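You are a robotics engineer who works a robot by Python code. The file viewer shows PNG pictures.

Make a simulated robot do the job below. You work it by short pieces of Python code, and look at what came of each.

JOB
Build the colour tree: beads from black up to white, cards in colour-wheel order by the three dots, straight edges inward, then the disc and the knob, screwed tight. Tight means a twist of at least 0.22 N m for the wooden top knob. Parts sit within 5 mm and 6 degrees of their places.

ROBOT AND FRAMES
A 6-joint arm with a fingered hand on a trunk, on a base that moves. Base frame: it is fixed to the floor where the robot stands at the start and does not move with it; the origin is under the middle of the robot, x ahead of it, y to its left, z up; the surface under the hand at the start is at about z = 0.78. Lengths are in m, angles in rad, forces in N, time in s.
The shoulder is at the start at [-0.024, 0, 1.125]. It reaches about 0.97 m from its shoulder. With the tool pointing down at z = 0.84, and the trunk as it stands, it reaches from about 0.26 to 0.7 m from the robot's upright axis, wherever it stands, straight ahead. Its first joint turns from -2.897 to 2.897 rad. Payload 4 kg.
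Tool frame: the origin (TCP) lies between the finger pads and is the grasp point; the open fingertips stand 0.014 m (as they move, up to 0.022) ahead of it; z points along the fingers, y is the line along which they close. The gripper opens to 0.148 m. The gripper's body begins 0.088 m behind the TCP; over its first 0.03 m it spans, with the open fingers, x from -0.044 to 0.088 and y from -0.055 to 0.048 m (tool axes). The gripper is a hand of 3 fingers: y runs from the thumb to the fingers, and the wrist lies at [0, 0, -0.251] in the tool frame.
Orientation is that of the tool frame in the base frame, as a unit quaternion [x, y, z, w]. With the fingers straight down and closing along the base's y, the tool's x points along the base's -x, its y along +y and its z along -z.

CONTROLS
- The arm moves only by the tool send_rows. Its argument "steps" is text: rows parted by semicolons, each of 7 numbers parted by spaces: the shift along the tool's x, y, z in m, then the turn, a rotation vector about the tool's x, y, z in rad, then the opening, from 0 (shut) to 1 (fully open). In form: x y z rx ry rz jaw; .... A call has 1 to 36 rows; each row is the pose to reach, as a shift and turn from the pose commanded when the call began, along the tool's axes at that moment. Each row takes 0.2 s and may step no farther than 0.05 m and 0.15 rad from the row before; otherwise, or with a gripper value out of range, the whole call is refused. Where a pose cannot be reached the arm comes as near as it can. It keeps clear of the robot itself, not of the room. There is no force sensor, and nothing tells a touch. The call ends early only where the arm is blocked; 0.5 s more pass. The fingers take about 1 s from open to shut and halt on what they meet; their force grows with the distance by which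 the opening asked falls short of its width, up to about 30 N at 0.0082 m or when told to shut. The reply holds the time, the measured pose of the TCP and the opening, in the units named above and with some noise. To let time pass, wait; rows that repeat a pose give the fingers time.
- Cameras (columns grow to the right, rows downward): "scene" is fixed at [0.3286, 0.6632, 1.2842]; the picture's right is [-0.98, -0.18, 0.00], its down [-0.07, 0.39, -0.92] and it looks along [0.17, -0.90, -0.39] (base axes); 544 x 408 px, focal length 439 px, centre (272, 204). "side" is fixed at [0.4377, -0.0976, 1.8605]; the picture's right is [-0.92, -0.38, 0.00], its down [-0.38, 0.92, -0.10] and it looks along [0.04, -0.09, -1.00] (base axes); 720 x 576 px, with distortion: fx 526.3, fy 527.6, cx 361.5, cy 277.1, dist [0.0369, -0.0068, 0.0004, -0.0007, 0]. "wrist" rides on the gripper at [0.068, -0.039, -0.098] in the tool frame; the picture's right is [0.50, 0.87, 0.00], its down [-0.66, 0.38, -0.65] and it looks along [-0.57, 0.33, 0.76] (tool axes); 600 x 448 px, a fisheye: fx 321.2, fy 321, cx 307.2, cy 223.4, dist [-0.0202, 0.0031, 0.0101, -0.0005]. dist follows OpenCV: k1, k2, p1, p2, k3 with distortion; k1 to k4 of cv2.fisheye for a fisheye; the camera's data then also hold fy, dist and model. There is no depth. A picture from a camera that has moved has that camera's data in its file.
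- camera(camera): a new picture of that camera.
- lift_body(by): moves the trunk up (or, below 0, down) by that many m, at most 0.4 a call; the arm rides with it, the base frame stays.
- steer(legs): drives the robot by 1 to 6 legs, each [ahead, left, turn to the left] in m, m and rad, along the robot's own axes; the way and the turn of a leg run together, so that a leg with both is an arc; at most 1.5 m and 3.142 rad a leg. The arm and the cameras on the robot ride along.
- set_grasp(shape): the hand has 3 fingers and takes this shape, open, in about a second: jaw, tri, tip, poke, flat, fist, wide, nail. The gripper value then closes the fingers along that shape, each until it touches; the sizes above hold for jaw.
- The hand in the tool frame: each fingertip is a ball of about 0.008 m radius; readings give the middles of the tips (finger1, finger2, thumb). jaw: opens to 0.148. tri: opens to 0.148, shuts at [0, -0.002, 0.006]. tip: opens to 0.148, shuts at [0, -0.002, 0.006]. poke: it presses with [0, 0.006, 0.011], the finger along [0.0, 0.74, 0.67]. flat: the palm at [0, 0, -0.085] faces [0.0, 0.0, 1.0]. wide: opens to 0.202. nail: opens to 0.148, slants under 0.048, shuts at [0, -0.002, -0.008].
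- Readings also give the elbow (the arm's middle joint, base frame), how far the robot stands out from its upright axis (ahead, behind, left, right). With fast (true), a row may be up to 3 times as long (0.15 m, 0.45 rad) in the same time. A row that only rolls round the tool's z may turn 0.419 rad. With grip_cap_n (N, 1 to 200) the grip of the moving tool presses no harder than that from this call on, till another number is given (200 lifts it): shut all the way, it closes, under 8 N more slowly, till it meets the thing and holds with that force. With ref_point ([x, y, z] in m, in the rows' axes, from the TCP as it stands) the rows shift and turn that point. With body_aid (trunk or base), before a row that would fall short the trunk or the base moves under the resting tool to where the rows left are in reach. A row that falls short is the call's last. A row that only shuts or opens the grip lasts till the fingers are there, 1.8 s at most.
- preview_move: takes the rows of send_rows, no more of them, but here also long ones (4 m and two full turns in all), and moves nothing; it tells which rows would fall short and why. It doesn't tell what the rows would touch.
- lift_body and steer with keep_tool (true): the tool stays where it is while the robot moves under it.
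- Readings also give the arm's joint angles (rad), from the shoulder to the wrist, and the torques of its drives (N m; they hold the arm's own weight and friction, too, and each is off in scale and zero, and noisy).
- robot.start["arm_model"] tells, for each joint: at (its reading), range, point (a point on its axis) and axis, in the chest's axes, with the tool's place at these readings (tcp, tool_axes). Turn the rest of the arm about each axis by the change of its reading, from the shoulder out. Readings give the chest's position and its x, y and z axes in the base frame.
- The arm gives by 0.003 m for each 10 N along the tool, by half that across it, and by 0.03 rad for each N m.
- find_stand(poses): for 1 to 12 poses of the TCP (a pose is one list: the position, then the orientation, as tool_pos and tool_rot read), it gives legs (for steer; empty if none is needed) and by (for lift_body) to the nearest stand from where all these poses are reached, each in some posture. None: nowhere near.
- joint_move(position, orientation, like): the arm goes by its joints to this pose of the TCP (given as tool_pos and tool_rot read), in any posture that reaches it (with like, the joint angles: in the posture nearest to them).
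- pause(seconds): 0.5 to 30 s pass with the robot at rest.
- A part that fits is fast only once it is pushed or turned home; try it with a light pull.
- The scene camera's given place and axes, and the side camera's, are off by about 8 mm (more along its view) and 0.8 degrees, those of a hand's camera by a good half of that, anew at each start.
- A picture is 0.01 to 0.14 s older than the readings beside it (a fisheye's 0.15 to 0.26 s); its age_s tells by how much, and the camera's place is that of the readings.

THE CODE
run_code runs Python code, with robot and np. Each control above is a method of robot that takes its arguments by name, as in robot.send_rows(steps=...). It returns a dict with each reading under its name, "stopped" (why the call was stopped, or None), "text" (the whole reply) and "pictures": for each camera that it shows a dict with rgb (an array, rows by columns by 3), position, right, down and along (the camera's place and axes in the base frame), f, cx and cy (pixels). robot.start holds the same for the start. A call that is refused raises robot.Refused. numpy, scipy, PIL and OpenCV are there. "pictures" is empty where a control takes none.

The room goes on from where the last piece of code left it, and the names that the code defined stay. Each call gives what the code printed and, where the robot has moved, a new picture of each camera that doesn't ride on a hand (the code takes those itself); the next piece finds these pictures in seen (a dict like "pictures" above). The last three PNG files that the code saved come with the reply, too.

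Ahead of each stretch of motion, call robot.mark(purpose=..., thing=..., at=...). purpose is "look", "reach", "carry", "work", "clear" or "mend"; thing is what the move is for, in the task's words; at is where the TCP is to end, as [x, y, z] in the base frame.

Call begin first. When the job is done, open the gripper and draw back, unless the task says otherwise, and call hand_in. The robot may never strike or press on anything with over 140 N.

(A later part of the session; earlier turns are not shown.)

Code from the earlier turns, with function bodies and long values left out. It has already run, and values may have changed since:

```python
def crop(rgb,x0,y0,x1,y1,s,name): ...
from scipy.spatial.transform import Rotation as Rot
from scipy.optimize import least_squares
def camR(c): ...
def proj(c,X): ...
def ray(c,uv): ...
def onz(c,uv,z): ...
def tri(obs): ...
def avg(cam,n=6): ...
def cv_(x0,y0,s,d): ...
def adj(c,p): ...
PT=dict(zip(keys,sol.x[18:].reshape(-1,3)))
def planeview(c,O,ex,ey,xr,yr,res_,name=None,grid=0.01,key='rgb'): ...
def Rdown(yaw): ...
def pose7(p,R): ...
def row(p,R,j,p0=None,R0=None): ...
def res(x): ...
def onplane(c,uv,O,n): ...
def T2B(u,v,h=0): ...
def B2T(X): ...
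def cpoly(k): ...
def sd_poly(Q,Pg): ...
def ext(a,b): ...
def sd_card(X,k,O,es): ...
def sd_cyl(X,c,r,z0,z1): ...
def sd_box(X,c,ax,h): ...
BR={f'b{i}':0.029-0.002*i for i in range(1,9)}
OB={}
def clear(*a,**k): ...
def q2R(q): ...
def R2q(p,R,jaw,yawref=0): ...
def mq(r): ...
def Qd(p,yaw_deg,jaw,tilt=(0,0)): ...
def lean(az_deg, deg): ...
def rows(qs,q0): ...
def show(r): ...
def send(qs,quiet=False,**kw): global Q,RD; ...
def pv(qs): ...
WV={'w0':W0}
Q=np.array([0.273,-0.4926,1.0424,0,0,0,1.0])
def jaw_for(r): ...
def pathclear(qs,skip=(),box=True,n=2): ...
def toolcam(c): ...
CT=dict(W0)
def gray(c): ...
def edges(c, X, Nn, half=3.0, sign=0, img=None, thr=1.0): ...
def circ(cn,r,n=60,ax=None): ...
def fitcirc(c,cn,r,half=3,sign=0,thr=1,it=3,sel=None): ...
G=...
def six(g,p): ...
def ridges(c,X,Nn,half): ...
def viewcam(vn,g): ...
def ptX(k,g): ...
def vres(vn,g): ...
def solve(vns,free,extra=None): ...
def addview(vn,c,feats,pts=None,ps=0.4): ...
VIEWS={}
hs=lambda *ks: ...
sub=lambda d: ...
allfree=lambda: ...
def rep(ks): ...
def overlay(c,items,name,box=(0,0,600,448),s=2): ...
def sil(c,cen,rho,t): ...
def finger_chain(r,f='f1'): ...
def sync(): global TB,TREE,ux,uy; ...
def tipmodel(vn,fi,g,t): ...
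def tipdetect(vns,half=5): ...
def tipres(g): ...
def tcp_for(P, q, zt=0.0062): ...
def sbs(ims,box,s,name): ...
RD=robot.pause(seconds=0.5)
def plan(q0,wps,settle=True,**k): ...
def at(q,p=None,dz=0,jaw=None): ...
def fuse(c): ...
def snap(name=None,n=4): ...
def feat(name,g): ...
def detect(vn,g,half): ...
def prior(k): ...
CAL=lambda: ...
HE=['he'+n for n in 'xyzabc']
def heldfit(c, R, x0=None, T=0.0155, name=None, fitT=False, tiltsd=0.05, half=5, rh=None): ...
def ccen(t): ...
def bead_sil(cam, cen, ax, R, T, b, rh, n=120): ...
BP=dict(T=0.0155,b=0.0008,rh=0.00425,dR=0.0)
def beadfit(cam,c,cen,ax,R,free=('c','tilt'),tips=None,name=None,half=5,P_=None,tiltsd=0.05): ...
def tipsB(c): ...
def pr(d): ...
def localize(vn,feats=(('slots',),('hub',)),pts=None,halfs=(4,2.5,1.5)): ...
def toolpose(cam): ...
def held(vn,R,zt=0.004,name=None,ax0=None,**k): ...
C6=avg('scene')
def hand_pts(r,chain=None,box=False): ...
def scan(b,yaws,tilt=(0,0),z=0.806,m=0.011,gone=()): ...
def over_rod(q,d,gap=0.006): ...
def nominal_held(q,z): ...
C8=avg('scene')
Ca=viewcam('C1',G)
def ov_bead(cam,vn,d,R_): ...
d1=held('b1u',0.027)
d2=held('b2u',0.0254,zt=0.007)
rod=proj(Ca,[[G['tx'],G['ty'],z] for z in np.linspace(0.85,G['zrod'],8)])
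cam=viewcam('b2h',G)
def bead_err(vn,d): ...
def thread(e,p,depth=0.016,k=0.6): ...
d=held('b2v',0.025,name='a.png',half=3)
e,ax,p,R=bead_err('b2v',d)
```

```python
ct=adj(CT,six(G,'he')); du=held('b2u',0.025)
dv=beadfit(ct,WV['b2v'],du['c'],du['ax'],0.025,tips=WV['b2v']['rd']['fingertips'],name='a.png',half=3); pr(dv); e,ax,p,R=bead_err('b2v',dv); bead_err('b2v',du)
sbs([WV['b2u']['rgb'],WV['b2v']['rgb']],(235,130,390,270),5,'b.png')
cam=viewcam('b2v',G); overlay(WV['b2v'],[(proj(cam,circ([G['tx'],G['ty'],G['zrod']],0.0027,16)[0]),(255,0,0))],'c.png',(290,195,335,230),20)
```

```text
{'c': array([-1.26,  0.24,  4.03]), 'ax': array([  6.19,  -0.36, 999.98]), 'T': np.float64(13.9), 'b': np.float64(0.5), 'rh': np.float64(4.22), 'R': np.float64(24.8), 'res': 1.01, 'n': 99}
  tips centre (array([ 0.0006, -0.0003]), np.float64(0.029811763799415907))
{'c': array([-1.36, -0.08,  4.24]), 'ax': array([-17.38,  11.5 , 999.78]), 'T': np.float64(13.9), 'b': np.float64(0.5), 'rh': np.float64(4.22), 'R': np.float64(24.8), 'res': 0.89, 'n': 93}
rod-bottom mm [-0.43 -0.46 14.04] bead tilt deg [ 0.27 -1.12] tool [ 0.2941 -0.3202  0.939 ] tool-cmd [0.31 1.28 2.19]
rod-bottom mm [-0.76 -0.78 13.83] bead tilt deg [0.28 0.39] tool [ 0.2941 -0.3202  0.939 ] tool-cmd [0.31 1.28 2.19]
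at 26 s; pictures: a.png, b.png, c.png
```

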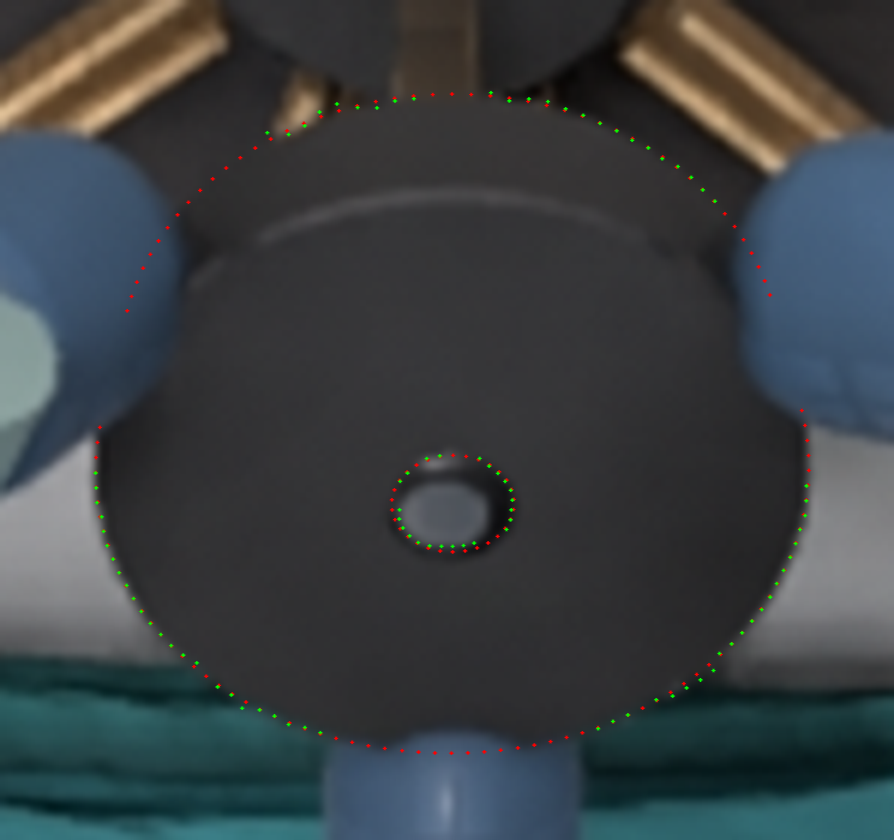

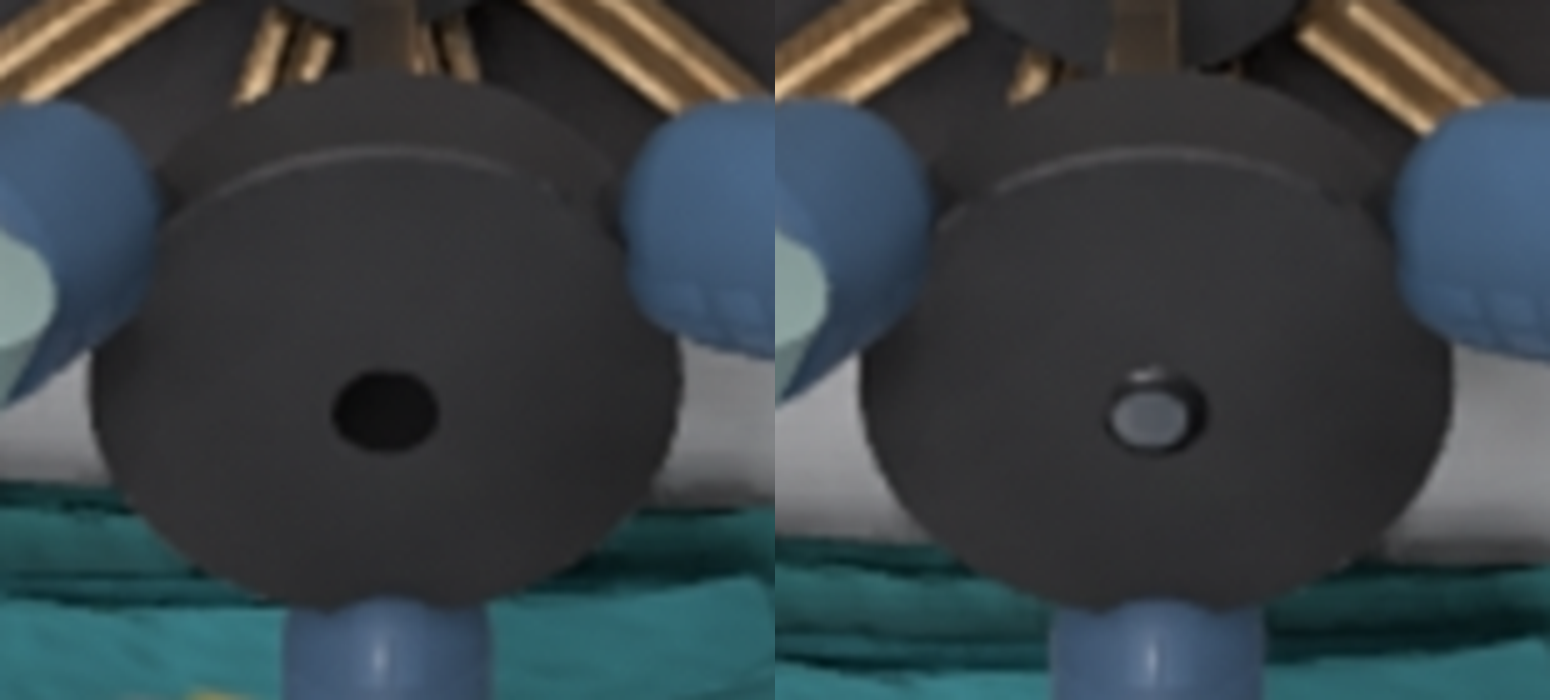

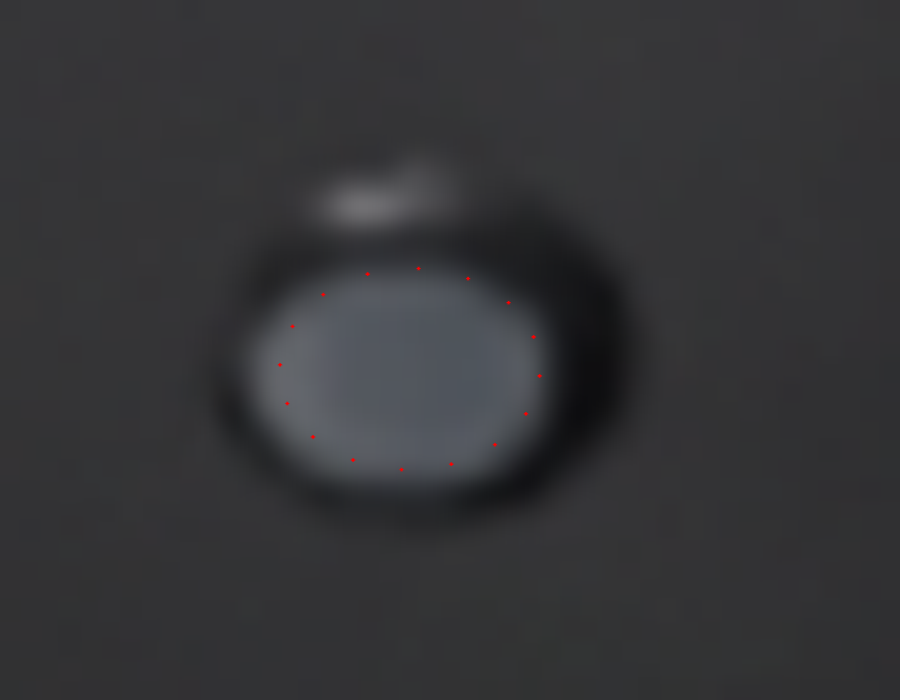

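```python
a=at(Q,[Q[0]-0.0001,Q[1]+0.0001],dz=0.0035)
send([at(a,dz=-0.001),a,at(a,dz=-0.0008),at(a,dz=-0.003),at(a,dz=-0.0055),at(a,dz=-0.0065)])
```

```text
t=27.6 pos=[ 0.293  -0.3216  0.9344] yaw=-117.1 tilt=[0. 0.] err_mm=[-0.6 -0.2  0.6] w=0.045 stop=None
   tips [[0.0251, 0.014, 0.005], [-0.0247, 0.0158, 0.0051], [0.0001, -0.0301, 0.0066]] j [0.649, 0.194, 0.0, 2.349, 0.169, 0.499, -0.321] tq [0.64, -12.53, -0.73, -4.74, 0.3, 0.0, 0.11]
at 28 s; pictures: scene, side
```

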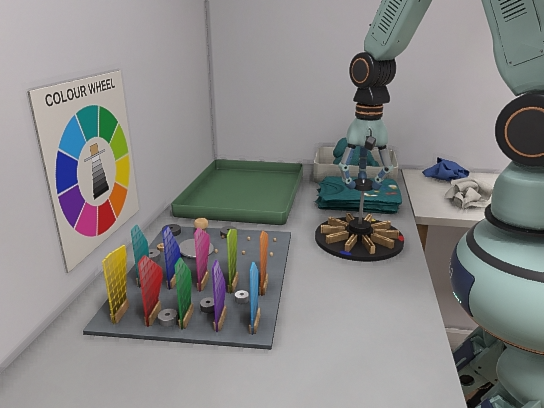

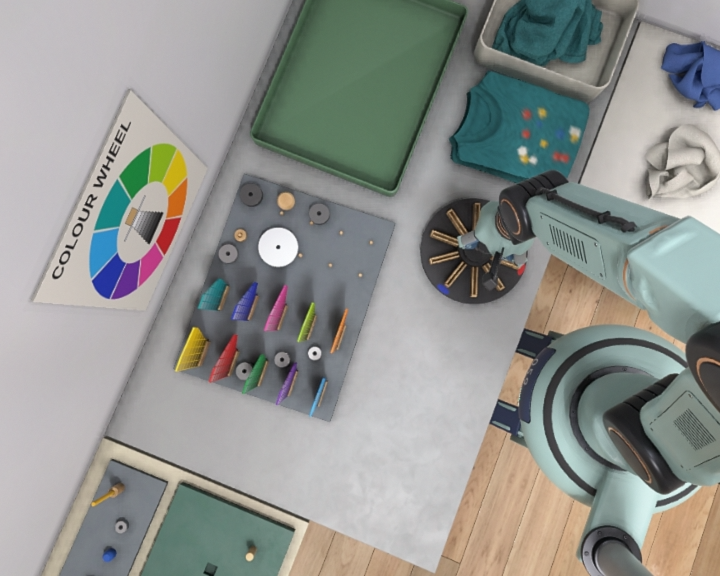

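```python
send(np.vstack([plan(Q,[at(Q,[Q[0],Q[1],0.858])],v=0.09,settle=False)]),quiet=False)
robot.mark(purpose='clear',thing='second bead (very dark grey)',at=[0.294,-0.321,0.975])
send([at(Q,jaw=0.42)]); c=snap('b2r')
C9=avg('scene'); crop(C9['rgb'],420,190,544,408,5,'a.png'); crop(c['rgb'],0,0,600,448,2,'b.png'); print(RD['chest position'],RD['chest axes'])
```

```text
t=29.3 pos=[ 0.2933 -0.3214  0.8588] yaw=-117.1 tilt=[0. 0.] err_mm=[-0.3 -0.   0.8] w=0.045 stop=None
   tips [[0.0251, 0.014, 0.005], [-0.0247, 0.0158, 0.0051], [0.0001, -0.0301, 0.0066]] j [0.632, 0.405, 0.0, 2.363, 0.29, 0.278, -0.435] tq [0.7, -13.29, -0.99, -3.83, 0.22, 0.14, 0.12]
t=30.3 pos=[ 0.2934 -0.3212  0.8594] yaw=-117.1 tilt=[0. 0.] err_mm=[-0.2  0.2  1.4] w=0.0621 stop=None
   tips [[0.0326, 0.019, 0.0059], [-0.0341, 0.0201, 0.0054], [-0.0007, -0.0385, 0.0063]] j [0.63, 0.407, 0.0, 2.361, 0.29, 0.278, -0.435] tq [1.78, -13.95, -0.68, -3.41, 0.22, 0.16, 0.02]
[-0.0144, -0.1181, 1.129] [[0.9912, 0.0, -0.1322], [0.0, 1.0, 0.0], [0.1322, 0.0, 0.9912]]
at 30 s; pictures: scene, side, a.png, b.png
```

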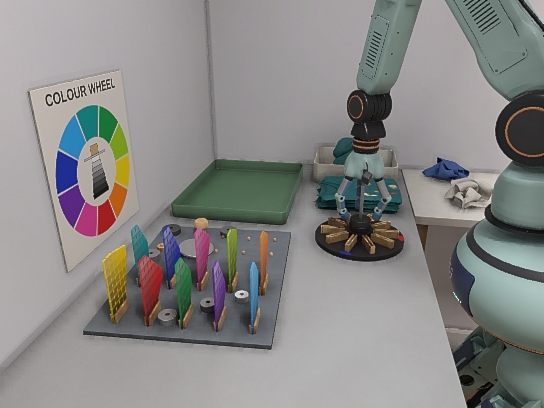

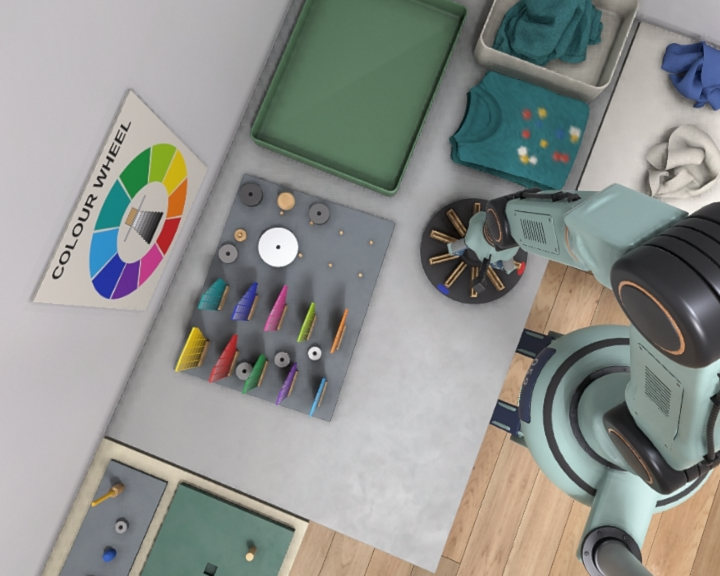

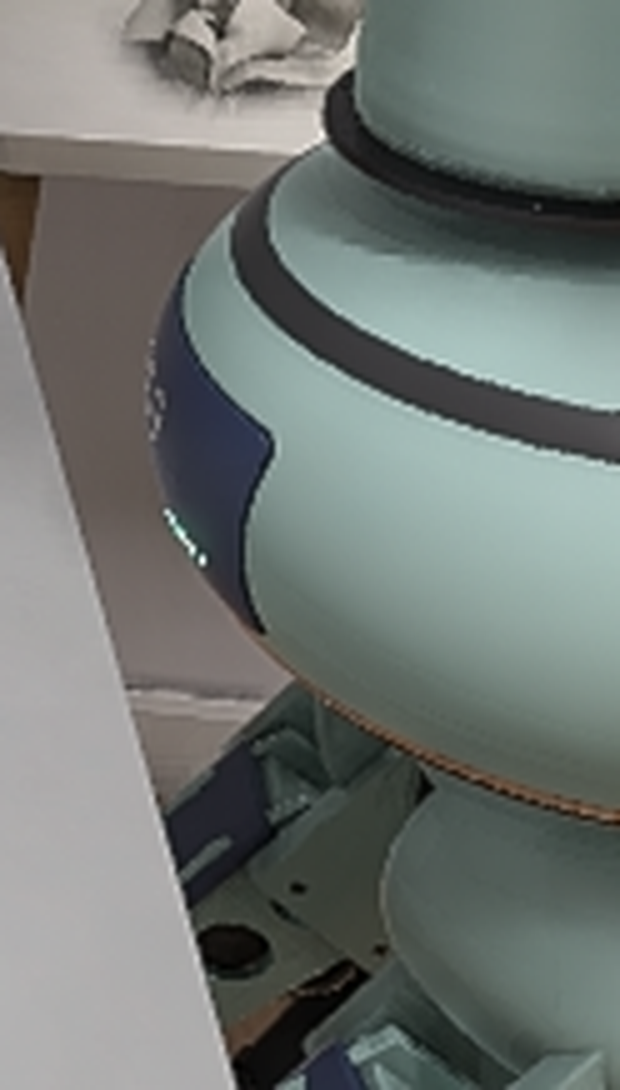

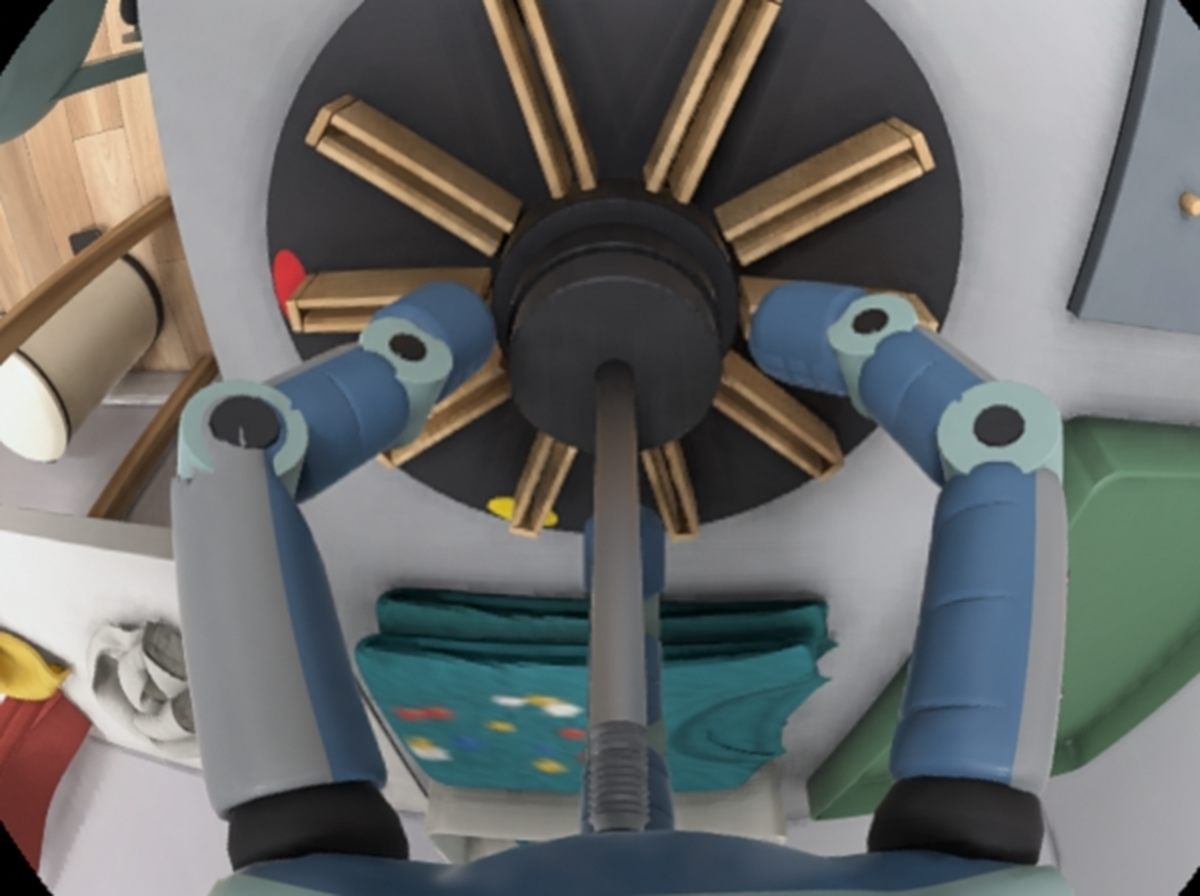

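```python
Ca=viewcam('C1',G); ch=np.array([-0.0148,-0.1184,1.1295]); CHz=np.array([0.1322,0,0.9912]); CHx=np.array([0.9912,0,-0.1322])
def ringfit(pts):
    uv=np.array(pts)/5+[420-.5,190-.5]
    def f(x):
        O=ch+CHz*x[0]; Y=onplane(Ca,uv,O,CHz); return np.linalg.norm(Y-O,axis=1)-x[1]
    s=least_squares(f,[-0.33,0.15]); O=ch+CHz*s.x[0]; print('ring',s.x,s.fun.round(4),'front',O+CHx*s.x[1])
ringfit([(255,640),(330,705),(420,755),(520,795),(615,820)])
ringfit([(232,250),(255,305),(330,362),(450,420),(615,462)])
# silhouette: closest approach of each ray to the axis
sl=np.array([(190,260),(160,320),(150,400),(158,470),(175,530),(205,585),(240,625)])/5+[420-.5,190-.5]
D=ray(Ca,sl)
for h in np.arange(-0.24,-0.40,-0.02):
    O=ch+CHz*h; Y=onplane(Ca,sl,O,CHz); dd=np.linalg.norm(Y-O,axis=1); print(round(h,2),dd.min().round(3),(O+CHx*dd.min())[[0,2]].round(3))
print(onz(Ca,np.array([(0,255),(120,680),(235,1085)])/5+[420-.5,190-.5],0.778))
```

```text
ring [-0.3593  0.1473] [-0.0001  0.0002 -0.0002  0.0002 -0.0001] front [ 0.0838 -0.1184  0.7539]
ring [-0.2244  0.1421] [-0.0002  0.0008 -0.001   0.0005 -0.    ] front [ 0.0964 -0.1184  0.8883]
-0.24 0.157 [0.109 0.871]
-0.26 0.165 [0.114 0.85 ]
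-0.28 0.171 [0.118 0.829]
-0.3 0.17 [0.114 0.81 ]
-0.32 0.167 [0.109 0.79 ]
-0.34 0.162 [0.1   0.771]
-0.36 0.148 [0.084 0.753]
-0.38 0.138 [0.072 0.735]
-0.4 0.134 [0.065 0.715]
[[ 0.1443 -0.3377  0.778 ]
 [ 0.1408 -0.0103  0.778 ]
 [ 0.1386  0.1694  0.778 ]]
at 30 s; pictures: none, as the robot has not moved
```

```python
AM=robot.start['arm_model']; Pj=np.array(AM['point']); Aj=np.array(AM['axis'])
def wd(j4):
    Rr=Rot.from_rotvec(Aj[3]*(j4-AM['at'][3])).as_matrix(); return np.linalg.norm(Pj[3]+Rr@(Pj[5]-Pj[3])-Pj[1])
print([(j,round(wd(j),4)) for j in (0.035,0.2,0.3,0.4,0.5,0.6,0.7,0.8,2.35,2.5,2.566)])
sync(); 
for k in ('b1','b2'): OB.pop(k,None)
SH=np.array([0.037,-0.1185,1.126])
def reach(q): return np.linalg.norm(q[:3]-q2R(q)[:,2]*0.251-SH)
for b,az in (('b3',169),('b5',179)):
    for tl in (0,3,4,5,6): print(b,tl,round(reach(Qd([*PT[b][:2],0.807],0,0,lean(az,tl))),4),end=' | ')
    print()
print(PT['b3'],PT['b4'],PT['b5'])
```

```text
[(0.035, np.float64(0.7212)), (0.2, np.float64(0.724)), (0.3, np.float64(0.7233)), (0.4, np.float64(0.7208)), (0.5, np.float64(0.7165)), (0.6, np.float64(0.7104)), (0.7, np.float64(0.7025)), (0.8, np.float64(0.6929)), (2.35, np.float64(0.3487)), (2.5, np.float64(0.3004)), (2.566, np.float64(0.2786))]
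scale 1.0089163480279013 rot 0.2509449262091719 dz -0.00221127132874388
b3 0 0.7369 | b3 3 0.7239 | b3 4 0.7195 | b3 5 0.7152 | b3 6 0.7109 | 
b5 0 0.7181 | b5 3 0.7051 | b5 4 0.7008 | b5 5 0.6965 | b5 6 0.6922 | 
[ 0.7576 -0.2568  0.7998] [ 0.613  -0.2724  0.7998] [ 0.7518 -0.1277  0.7998]
at 30 s; pictures: none, as the robot has not moved
```

```python
j=jaw_for(BR['b3']+0.012)
hv=Qd([0,0,0.868],-115,j,lean(169,5)); hv[:2]=PT['b3'][:2]-[0.022+0.003,0]
up=Qd([Q[0],Q[1],0.985],-117,0.42)
qs=plan(Q,[up,Qd([0.62,-0.275,0.93],-115,j,lean(169,4)),hv],blend=[0.035,0.08],settle=False); print(len(qs),pathclear(qs),pv(qs))
robot.mark(purpose='reach',thing='third bead (dark grey)',at=[*PT['b3'][:2],0.806])
send(qs); q_before=Q.copy(); m0=mq(RD)
RD=robot.steer(legs=[[0.022,0,0]]); print(RD['text']); m1=mq(RD); Q=q_before.copy(); Q[0]+=0.022; show(RD)
c=snap('b3h'); crop(c['rgb'],0,0,600,448,2,'a.png')
```

```text
16 [(9.4, 'rod', 'palm'), (26.2, 'knob', 'th'), (46.2, 'wall', 'f1'), (58.7, 'disc', 'th')] every row is in reach
t=33.9 pos=[ 0.7314 -0.2562  0.8669] yaw=-115.3 tilt=[-1.2 -4.8] err_mm=[-1.2  0.6 -1.1] w=0.0525 stop=None
   tips [[0.0304, 0.0165, 0.0059], [-0.0297, 0.0164, 0.0056], [-0.0003, -0.0347, 0.0056]] j [0.19, 1.155, 0.0, 0.618, 0.023, 1.152, 0.244] tq [1.68, -26.8, -0.76, -7.67, 0.31, 0.01, 0.07]
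time: 35.1
tool_pos: [0.7558, -0.2558, 0.8665]
tool_rot: [0.843, 0.537, 0.031, 0.03]
grip_width: 0.0525
shape: jaw
fingertips: [[0.0304, 0.0165, 0.0059], [-0.0297, 0.0164, 0.0056], [-0.0003, -0.0347, 0.0056]]
joint angles: [0.19, 1.152, 0.0, 0.627, 0.023, 1.147, 0.243]
joint torques: [1.41, -26.22, -1.15, -8.04, 0.2, 0.07, 0.09]
elbow: [0.4032, -0.1877, 1.1954]
trunk travel left (down, up): [-0.275, 0.042]
robot x, y, heading: [0.0603, -0.1183, -0.005]
stands out: [0.754, 0.277, 0.355, 0.26]
chest position: [0.0083, -0.1172, 1.1298]
chest axes: [[0.9911, 0.0, -0.1329], [0.0, 1.0, 0.0], [0.1329, 0.0, 0.9911]]
t=35.1 pos=[ 0.7558 -0.2558  0.8665] yaw=-115.0 tilt=[-1.  -4.8] err_mm=[ 1.2  1.  -1.5] w=0.0525 stop=None
   tips [[0.0304, 0.0165, 0.0059], [-0.0297, 0.0164, 0.0056], [-0.0003, -0.0347, 0.0056]] j [0.19, 1.152, 0.0, 0.627, 0.023, 1.147, 0.243] tq [1.41, -26.22, -1.15, -8.04, 0.2, 0.07, 0.09]
at 35 s; pictures: scene, side, a.png
```

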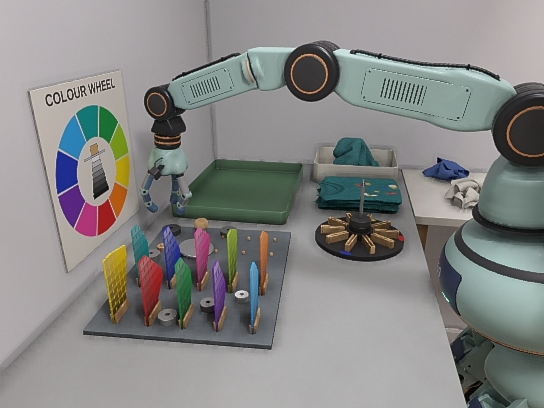

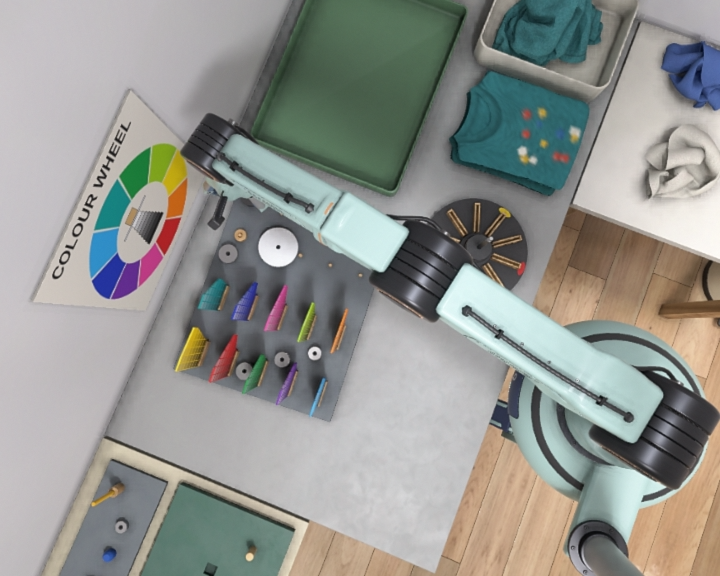

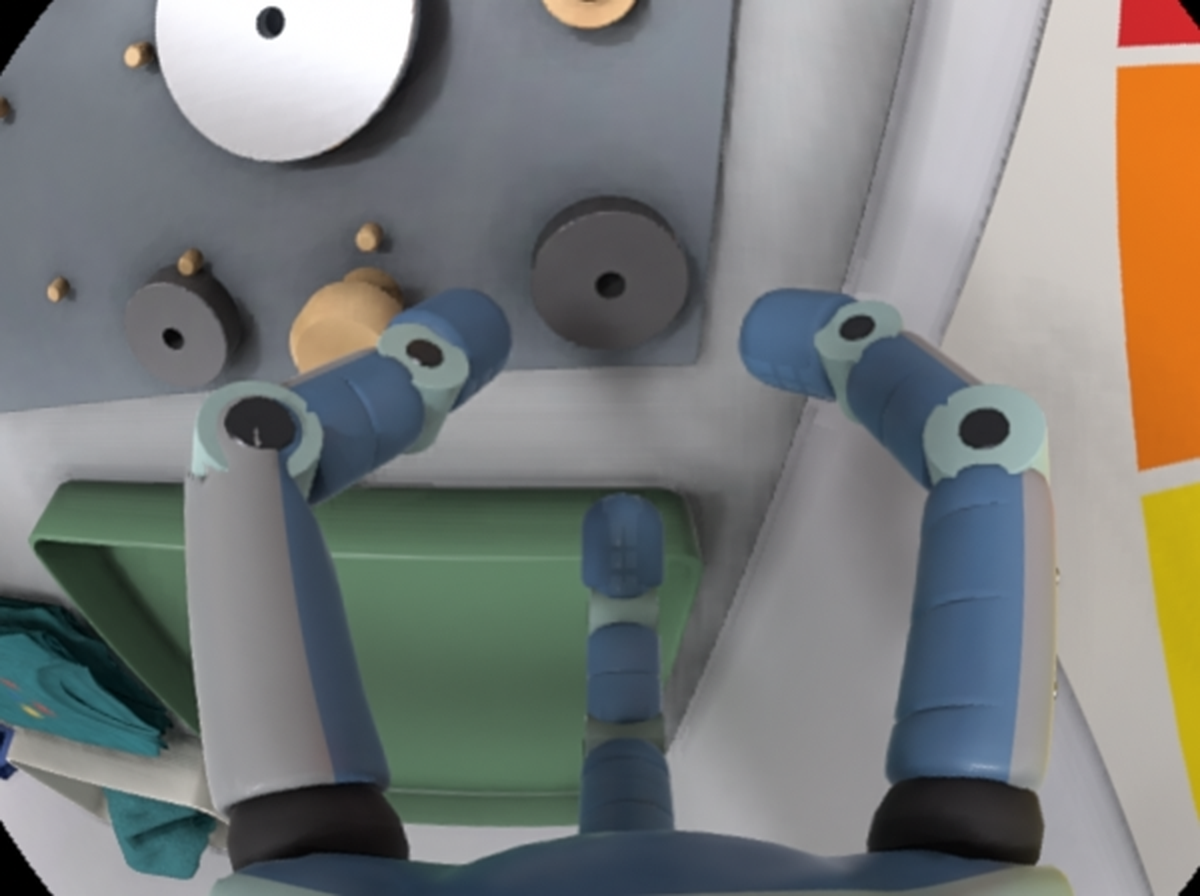

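```python
SH=np.array([0.038,-0.1175,1.126])
addview('b3h',WV['b3h'],hs('b3','b4'),cv_(0,0,2,dict(b3=(610,285),b4=(173,338),disc=(270,22),A=(697,363))))
addview('b2r',WV['b2r'],[('slots',)]); VIEWS['b2v']['feats']=[('slots',)]
for half in (2.5,1.2):
    for vn in ('b3h','b2r'): detect(vn,G,half)
    sd=solve(list(VIEWS),CAL())
rep(['tx','ty','tth','zs','zb','zrod','b3x','b3y','b4x','b4y','PAz','PBz']+HE)
for vn in ('b3h','b2r','b2u','b2v'): r=vres(vn,G); print(vn,len(r),np.median(np.abs(r)).round(2), (six(G,vn+'_')*1000).round(1))
cam=viewcam('b3h',G)
for b in ('b3','b4'): d=beadfit(cam,WV['b3h'],ptX(b,G),[0,0,-1],BR[b],free=('R','T'),tips=tipsB(WV['b3h'])); pr(d)
print('wall',onz(cam,np.array([(915,5),(880,170),(850,280),(800,425),(690,700)])/2-.5,0.778)[:,0])
sync(); [OB.pop(k,None) for k in ('b1','b2')]
g=Q.copy(); g[2]=0.8066; g[:2]=tcp_for(PT['b3'],g)[:2]-[0.0008,0.0009]
qs=plan(Q,[g],v=0.08); print(pathclear(qs,skip=['b3']),pv(qs),reach(g))
```

```text
tx=292.25±0.32 ty=-321.83±0.32 tth=14.87±1.35 zs=808.11±2.38 zb=800.27±2.36 zrod=935.93±2.36 b3x=757.97±0.60 b3y=-257.10±0.58 b4x=613.36±0.45 b4y=-272.89±0.46 PAz=784.72±2.47 PBz=784.68±2.39 hex=-2.65±0.40 hey=-2.09±1.58 hez=-4.87±1.70 hea=-5.53±0.95 heb=5.21±1.10 hec=-1.54±1.16
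b3h 38 0.3 [-0.1  0.4  0.2  0.6 -0.3 -2.1]
b2r 128 0.21 [ 0.6  0.3 -0.9  0.8 -0.9  0. ]
b2u 183 0.18 [-0.7  0.2  0.2  0.   1.3 -0.3]
b2v 166 0.14 [ 0.3  0.2  0.4 -0.  -0.7  0.1]
{'c': array([ 757.85, -257.03,  800.27]), 'ax': array([   -0.,     0., -1000.]), 'T': np.float64(14.12), 'b': np.float64(0.5), 'rh': np.float64(4.22), 'R': np.float64(22.88), 'res': 0.65, 'n': 140}
{'c': array([ 613.25, -273.24,  800.27]), 'ax': array([    0.,     0., -1000.]), 'T': np.float64(14.31), 'b': np.float64(0.5), 'rh': np.float64(4.22), 'R': np.float64(20.84), 'res': 1.02, 'n': 113}
wall [0.8427 0.8441 0.8446 0.8435 0.8428]
scale 1.0115337303026086 rot 0.1662200486918208 dz -0.0017313458957799455
[(16.7, 'knob', 'th'), (22.2, 'wall', 'f1')] every row is in reach 0.7137273143915847
at 35 s; pictures: scene, side
```

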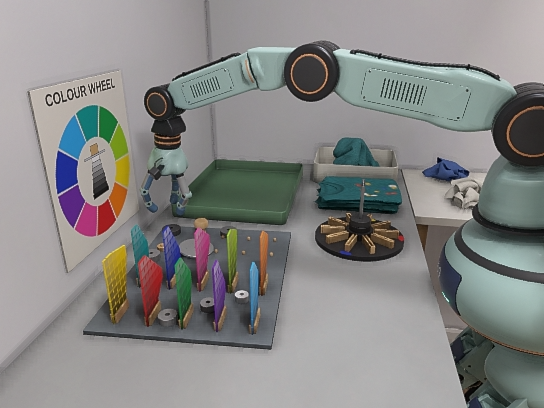

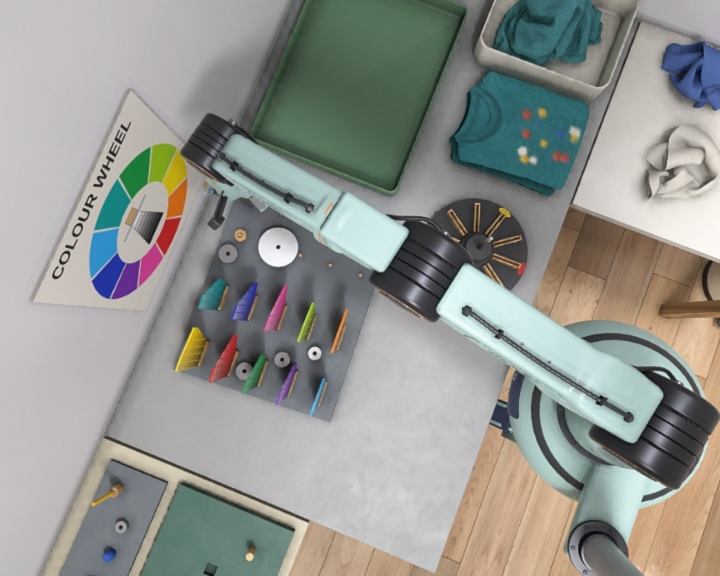

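```python
g[2]=0.8075
send(np.vstack([plan(Q,[g],v=0.08,settle=False),at(g,jaw=0)]),grip_cap_n=10); c=snap('b3c'); d=held('b3c',0.023,zt=0.005,name='a.png')
print(np.degrees((Rot.from_quat(RD['tool_rot']).as_matrix()@d['ax'])[:2]))
```

```text
t=37.3 pos=[ 0.7564 -0.2566  0.8066] yaw=-115.0 tilt=[-1.  -4.8] err_mm=[-0.2  1.3 -0.9] w=0.039 stop=None
   tips [[0.0238, 0.0133, 0.0052], [-0.026, 0.0157, 0.0065], [0.0001, -0.0276, 0.0056]] j [0.187, 1.265, 0.0, 0.564, 0.023, 1.094, 0.244] tq [1.34, -25.91, -1.06, -7.69, 0.19, 0.04, 0.02]
{'c': array([-1.15,  0.37,  4.73]), 'ax': array([-23.84, -83.44, 996.23]), 'T': np.float64(13.9), 'b': np.float64(0.5), 'rh': np.float64(4.22), 'R': np.float64(22.8), 'res': 0.51, 'n': 102}
  tips centre (array([-0.0018,  0.0008]), np.float64(0.02845559970163635))
[-0.0738 -0.2065]
at 37 s; pictures: scene, side, a.png
```

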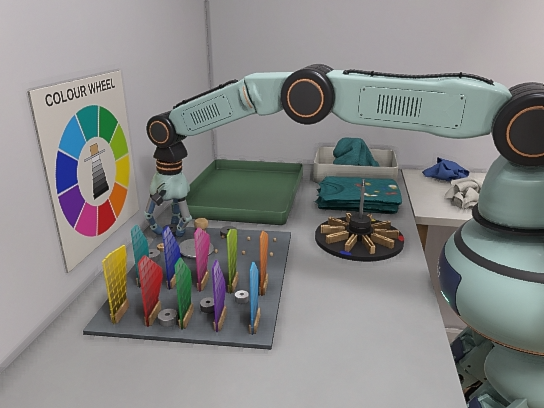

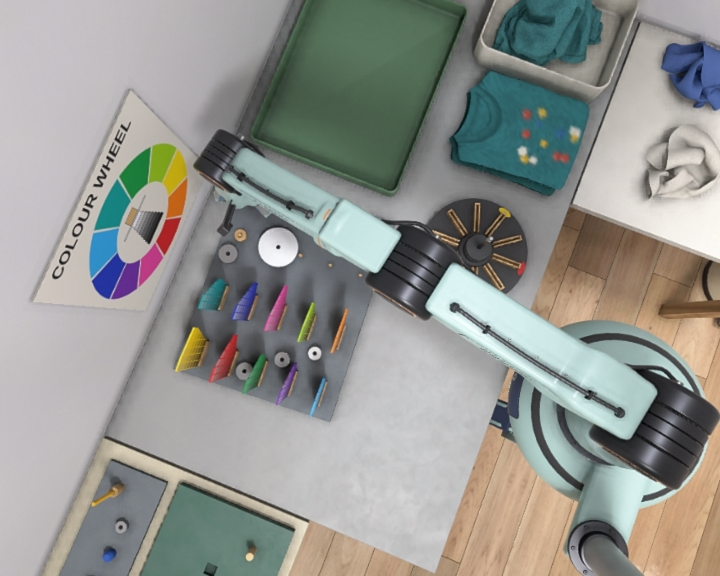

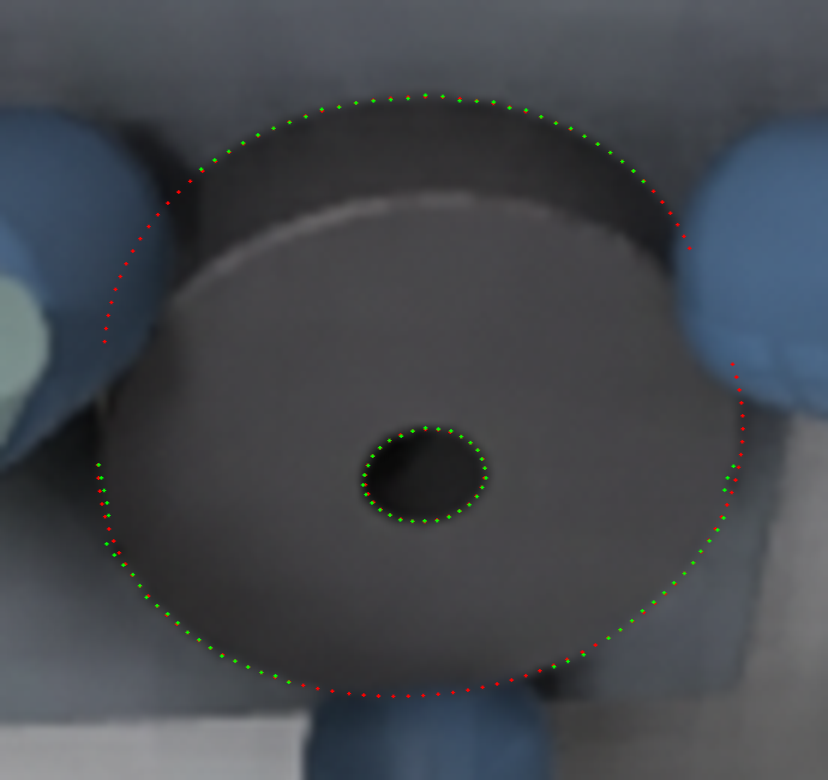

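```python
OFF=np.array([0.0005,0.001,-0.0005])  # tool minus command, since the base step
def over_rod(q,d,gap=0.005):
    R=q2R(q); q=q.copy(); q[:3]=np.array([G['tx'],G['ty'],G['zrod']+gap])-R@(d['c']+d['ax']*0.014)-OFF; return q
robot.mark(purpose='carry',thing='third bead (dark grey)',at=[0.293,-0.321,0.86]); OB.pop('b3')
t=over_rod(Q,d)
qs=plan(Q,[at(Q,[Q[0]-0.003],dz=0.075),at(t,[0.42,-0.305,0.975]),at(t,dz=0.022),t],vs=[0.12,0.21,0.21,0.05],blend=[0.03,0.06,0.018]); print(len(qs),pathclear(qs),pv(qs))
send(qs); c=snap('b3u'); localize('b3u'); d=held('b3u',0.023,zt=0.005,name='a.png'); e,ax,p,R=bead_err('b3u',d)
```

```text
18 [(5.2, 'rod', 'th'), (22.5, 'knob', 'th'), (27.7, 'wall', 'f1'), (84.9, 'peg6', 'th')] every row is in reach
t=41.1 pos=[ 0.2913 -0.3203  0.9601] yaw=-115.1 tilt=[-1.  -4.8] err_mm=[-0.2  1.2 -0. ] w=0.0385 stop=None
   tips [[0.0217, 0.013, 0.0051], [-0.0247, 0.0151, 0.0053], [0.0001, -0.0276, 0.0056]] j [0.731, 0.059, 0.0, 2.452, 0.291, 0.469, -0.541] tq [1.05, -10.29, -1.26, -5.71, 0.2, 0.13, 0.06]
loc b3u 188 0.18 [-0.06  0.48  0.96  0.02 -0.27  0.27]
{'c': array([-2.32, -0.72,  2.76]), 'ax': array([  3.33, -28.58, 999.59]), 'T': np.float64(13.9), 'b': np.float64(0.5), 'rh': np.float64(4.22), 'R': np.float64(22.8), 'res': 0.51, 'n': 97}
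  tips centre (array([-0.0022, -0.0004]), np.float64(0.02733683816904022))
rod-bottom mm [ 1.57 -0.27 -8.41] bead tilt deg [ 3.54 -0.22] tool [ 0.2912 -0.3197  0.9612] tool-cmd [-0.29  1.85  1.03]
at 41 s; pictures: scene, side, a.png
```

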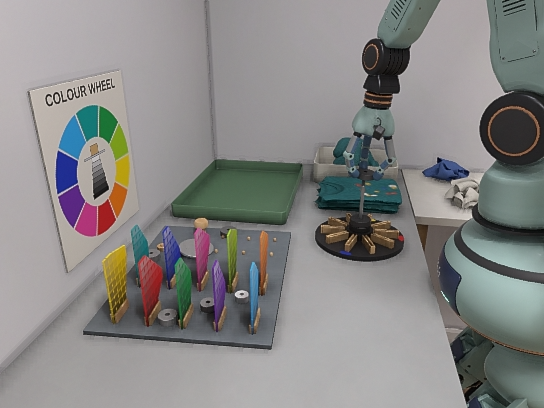

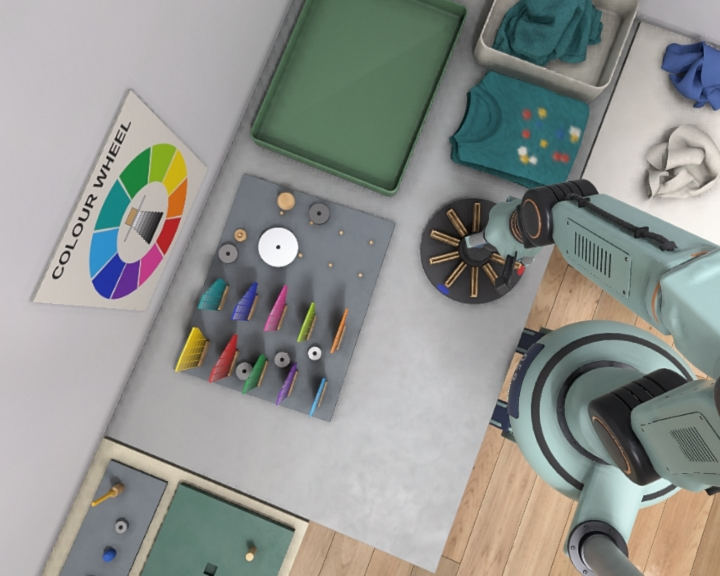

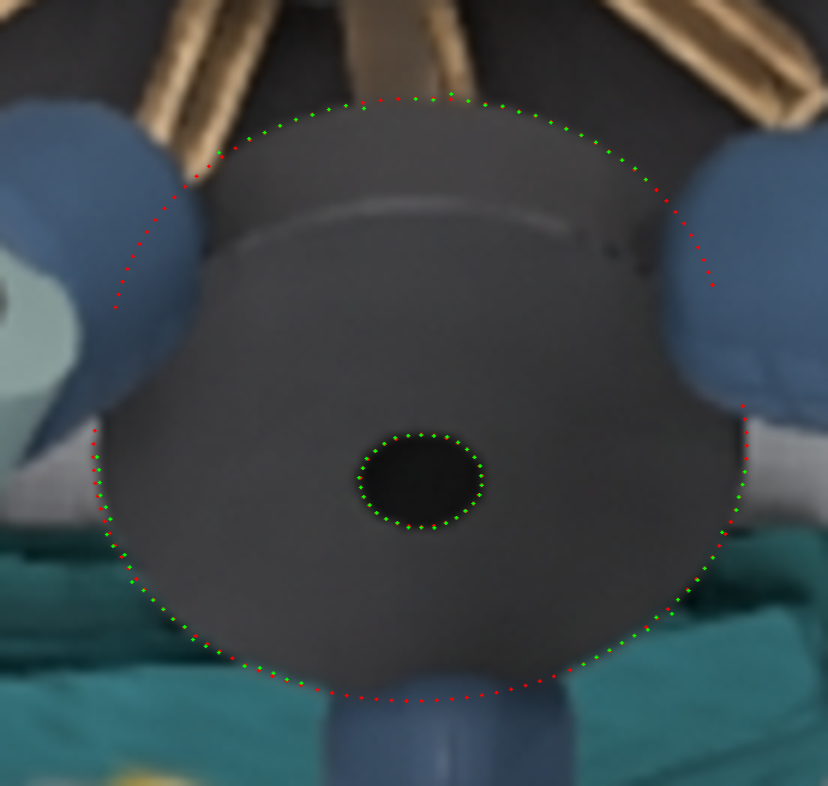

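```python
def aligned(vn,d,depth,k=0.5):
    # command that puts the held bead level, its underside `depth` below the rod tip
    p,R=toolpose(viewcam(vn,G)); Q0=WV[vn]['Q']; ax=R@d['ax']; rv=np.cross(ax,[0,0,-1.]); dR=Rot.from_rotvec(rv).as_matrix()
    R2=dR@R; p2=np.array([G['tx'],G['ty'],G['zrod']-depth])-R2@(d['c']+d['ax']*0.014)
    off=(1-k)*(p-Q0[:3])+k*OFF
    return R2q(p2-off,dR@q2R(Q0),Q0[6],Q0[3])
t=aligned('b3u',d,0.009)
send(plan(Q,[at(t,dz=0.012),t],vs=[0.02,0.025],blend=0.002)); c=snap('b3v'); localize('b3v')
def reheld(vn,d,R_,name=None):
    d=beadfit(adj(CT,six(G,'he')),WV[vn],d['c'],d['ax'],R_,tips=WV[vn]['rd']['fingertips'],name=name,half=3); pr(d); return d
d=reheld('b3v',d,0.023,'a.png'); e,ax,p,R=bead_err('b3v',d)
```

```text
t=43.0 pos=[ 0.2944 -0.3205  0.9428] yaw=-115.2 tilt=[-0.9 -1.4] err_mm=[ 0.7  0.9 -0.6] w=0.039 stop=None
   tips [[0.0217, 0.013, 0.0051], [-0.0247, 0.0151, 0.0053], [0.0001, -0.0276, 0.0056]] j [0.691, 0.129, 0.0, 2.421, 0.197, 0.468, -0.421] tq [2.11, -10.52, -0.99, -5.08, 0.28, -0.03, 0.05]
loc b3v 175 0.18 [-0.3   0.55 -0.05  0.77  0.32 -0.76]
{'c': array([-2.57, -0.59,  3.41]), 'ax': array([-12.73, -12.84, 999.84]), 'T': np.float64(13.9), 'b': np.float64(0.5), 'rh': np.float64(4.22), 'R': np.float64(22.8), 'res': 1.04, 'n': 97}
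rod-bottom mm [-0.29  0.41 10.67] bead tilt deg [ 0.41 -1.19] tool [ 0.294  -0.3198  0.9427] tool-cmd [ 0.28  1.59 -0.76]
at 43 s; pictures: scene, side, a.png
```

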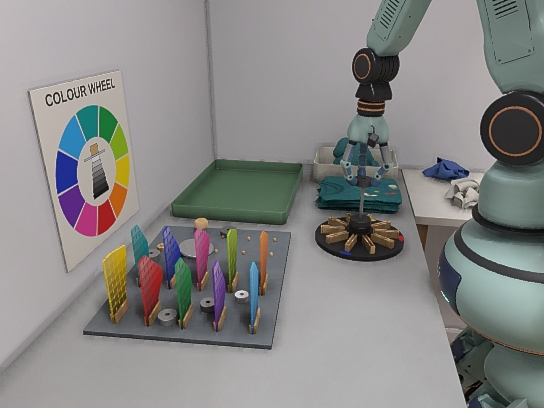

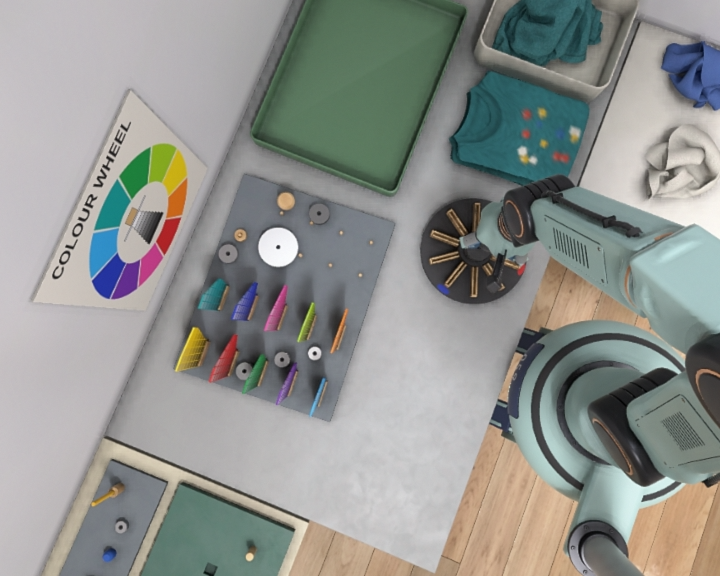

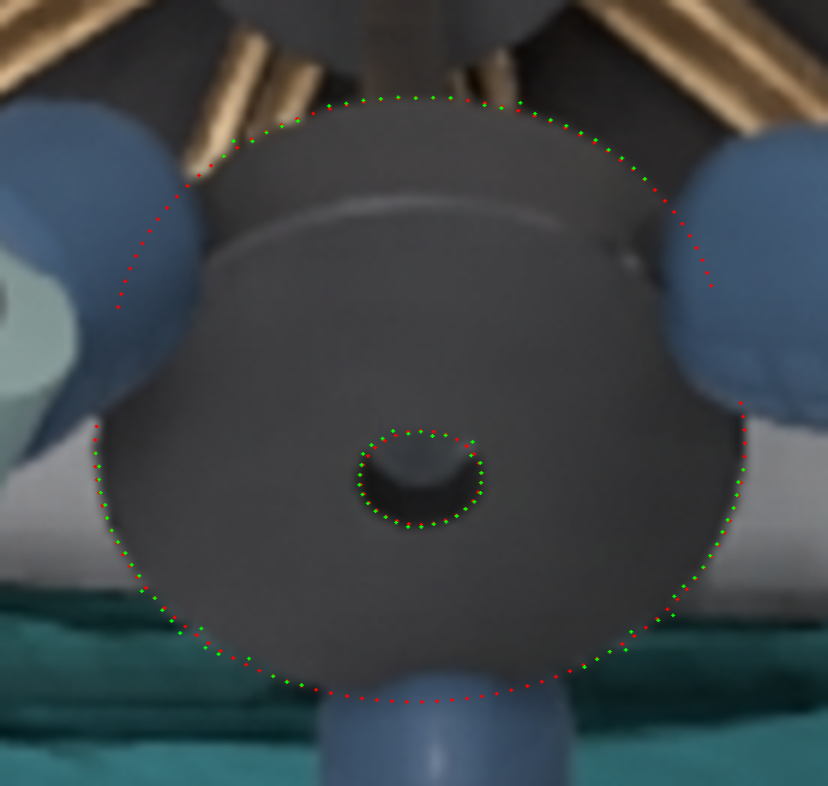

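```python
def slide_down(e,zend,jaw,thing):
    a=at(Q,[Q[0]+e[0]*0.6,Q[1]+e[1]*0.6]); dep=e[2]
    n=max(0.0175-dep,0.004); send([at(a,dz=-n*f) for f in (0.15,0.45,0.75,1)],quiet=True)
    ez=RD['tool_pos'][2]-Q[2]-OFF[2]; print('z err at step',round(ez*1000,1),RD['joint torques'])
    if ez>0.0021: raise RuntimeError('caught on the step')
    send(plan(Q,[at(Q,[Q[0],Q[1],zend])],v=0.09,settle=False))
    robot.mark(purpose='clear',thing=thing,at=[0.293,-0.321,0.975]); send([at(Q,jaw=jaw)],quiet=True)
slide_down(e,0.8575,0.40,'third bead (dark grey)'); c=snap('b3r'); crop(c['rgb'],150,60,470,330,3,'b.png')
j=jaw_for(BR['b4']+0.0115)
g=Qd([*(PT['b4'][:2]-OFF[:2]),0.8058],-116,j)
qs=plan(Q,[Qd([Q[0],Q[1],0.985],-116,0.40),at(g,[0.54,-0.283,0.93]),at(g,dz=0.05),g],vs=[0.21,0.21,0.21,0.08],blend=[0.035,0.06,0.03],settle=False); print(len(qs),pathclear(qs,skip=['b4']),pv(qs))
robot.mark(purpose='reach',thing='fourth bead (mid grey)',at=[*PT['b4'][:2],0.806])
send(qs); send([at(Q,jaw=0)],grip_cap_n=10); c=snap('b4c'); d=held('b4c',0.021,zt=0.005,name='a.png')
```

```text
z err at step -0.2 [1.41, -10.95, -0.55, -4.16, 0.16, 0.03, 0.05]
t=45.6 pos=[ 0.2942 -0.32    0.8582] yaw=-115.2 tilt=[-0.8 -1.3] err_mm=[0.7 1.2 0.7] w=0.0395 stop=None
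   tips [[0.0217, 0.013, 0.0051], [-0.0258, 0.0144, 0.0056], [0.0001, -0.0276, 0.0056]] j [0.665, 0.384, 0.0, 2.443, 0.44, 0.199, -0.651] tq [2.29, -13.39, -0.95, -3.06, 0.26, 0.0, 0.01]
16 [(6.6, 'peg5', 'f1'), (7.8, 'knob', 'f1'), (8.7, 'rod', 'palm'), (65.7, 'peg2', 'th')] every row is in reach
t=50.3 pos=[ 0.6128 -0.2736  0.8061] yaw=-116.4 tilt=[-0.3  0.1] err_mm=[-0.1  0.3  0.3] w=0.0475 stop=None
   tips [[0.0284, 0.0172, 0.0065], [-0.0278, 0.0168, 0.0058], [-0.0009, -0.0318, 0.0062]] j [0.258, 0.887, 0.0, 1.401, 0.042, 0.724, 0.173] tq [1.99, -23.05, -0.6, -5.57, 0.21, 0.0, 0.0]
t=51.2 pos=[ 0.6125 -0.2737  0.8064] yaw=-116.4 tilt=[-0.3  0.1] err_mm=[-0.4  0.2  0.6] w=0.0343 stop=None
   tips [[0.0218, 0.013, 0.0057], [-0.0236, 0.0145, 0.0052], [0.0002, -0.0263, 0.0056]] j [0.258, 0.885, 0.0, 1.403, 0.042, 0.724, 0.171] tq [1.29, -22.32, -0.58, -6.49, 0.2, 0.06, 0.05]
{'c': array([-0.46,  0.59,  4.03]), 'ax': array([-13.65, -14.2 , 999.81]), 'T': np.float64(13.9), 'b': np.float64(0.5), 'rh': np.float64(4.22), 'R': np.float64(20.8), 'res': 0.93, 'n': 96}
  tips centre (array([-0.0013,  0.0001]), np.float64(0.026483030722838023))
at 51 s; pictures: scene, side, b.png, a.png
```

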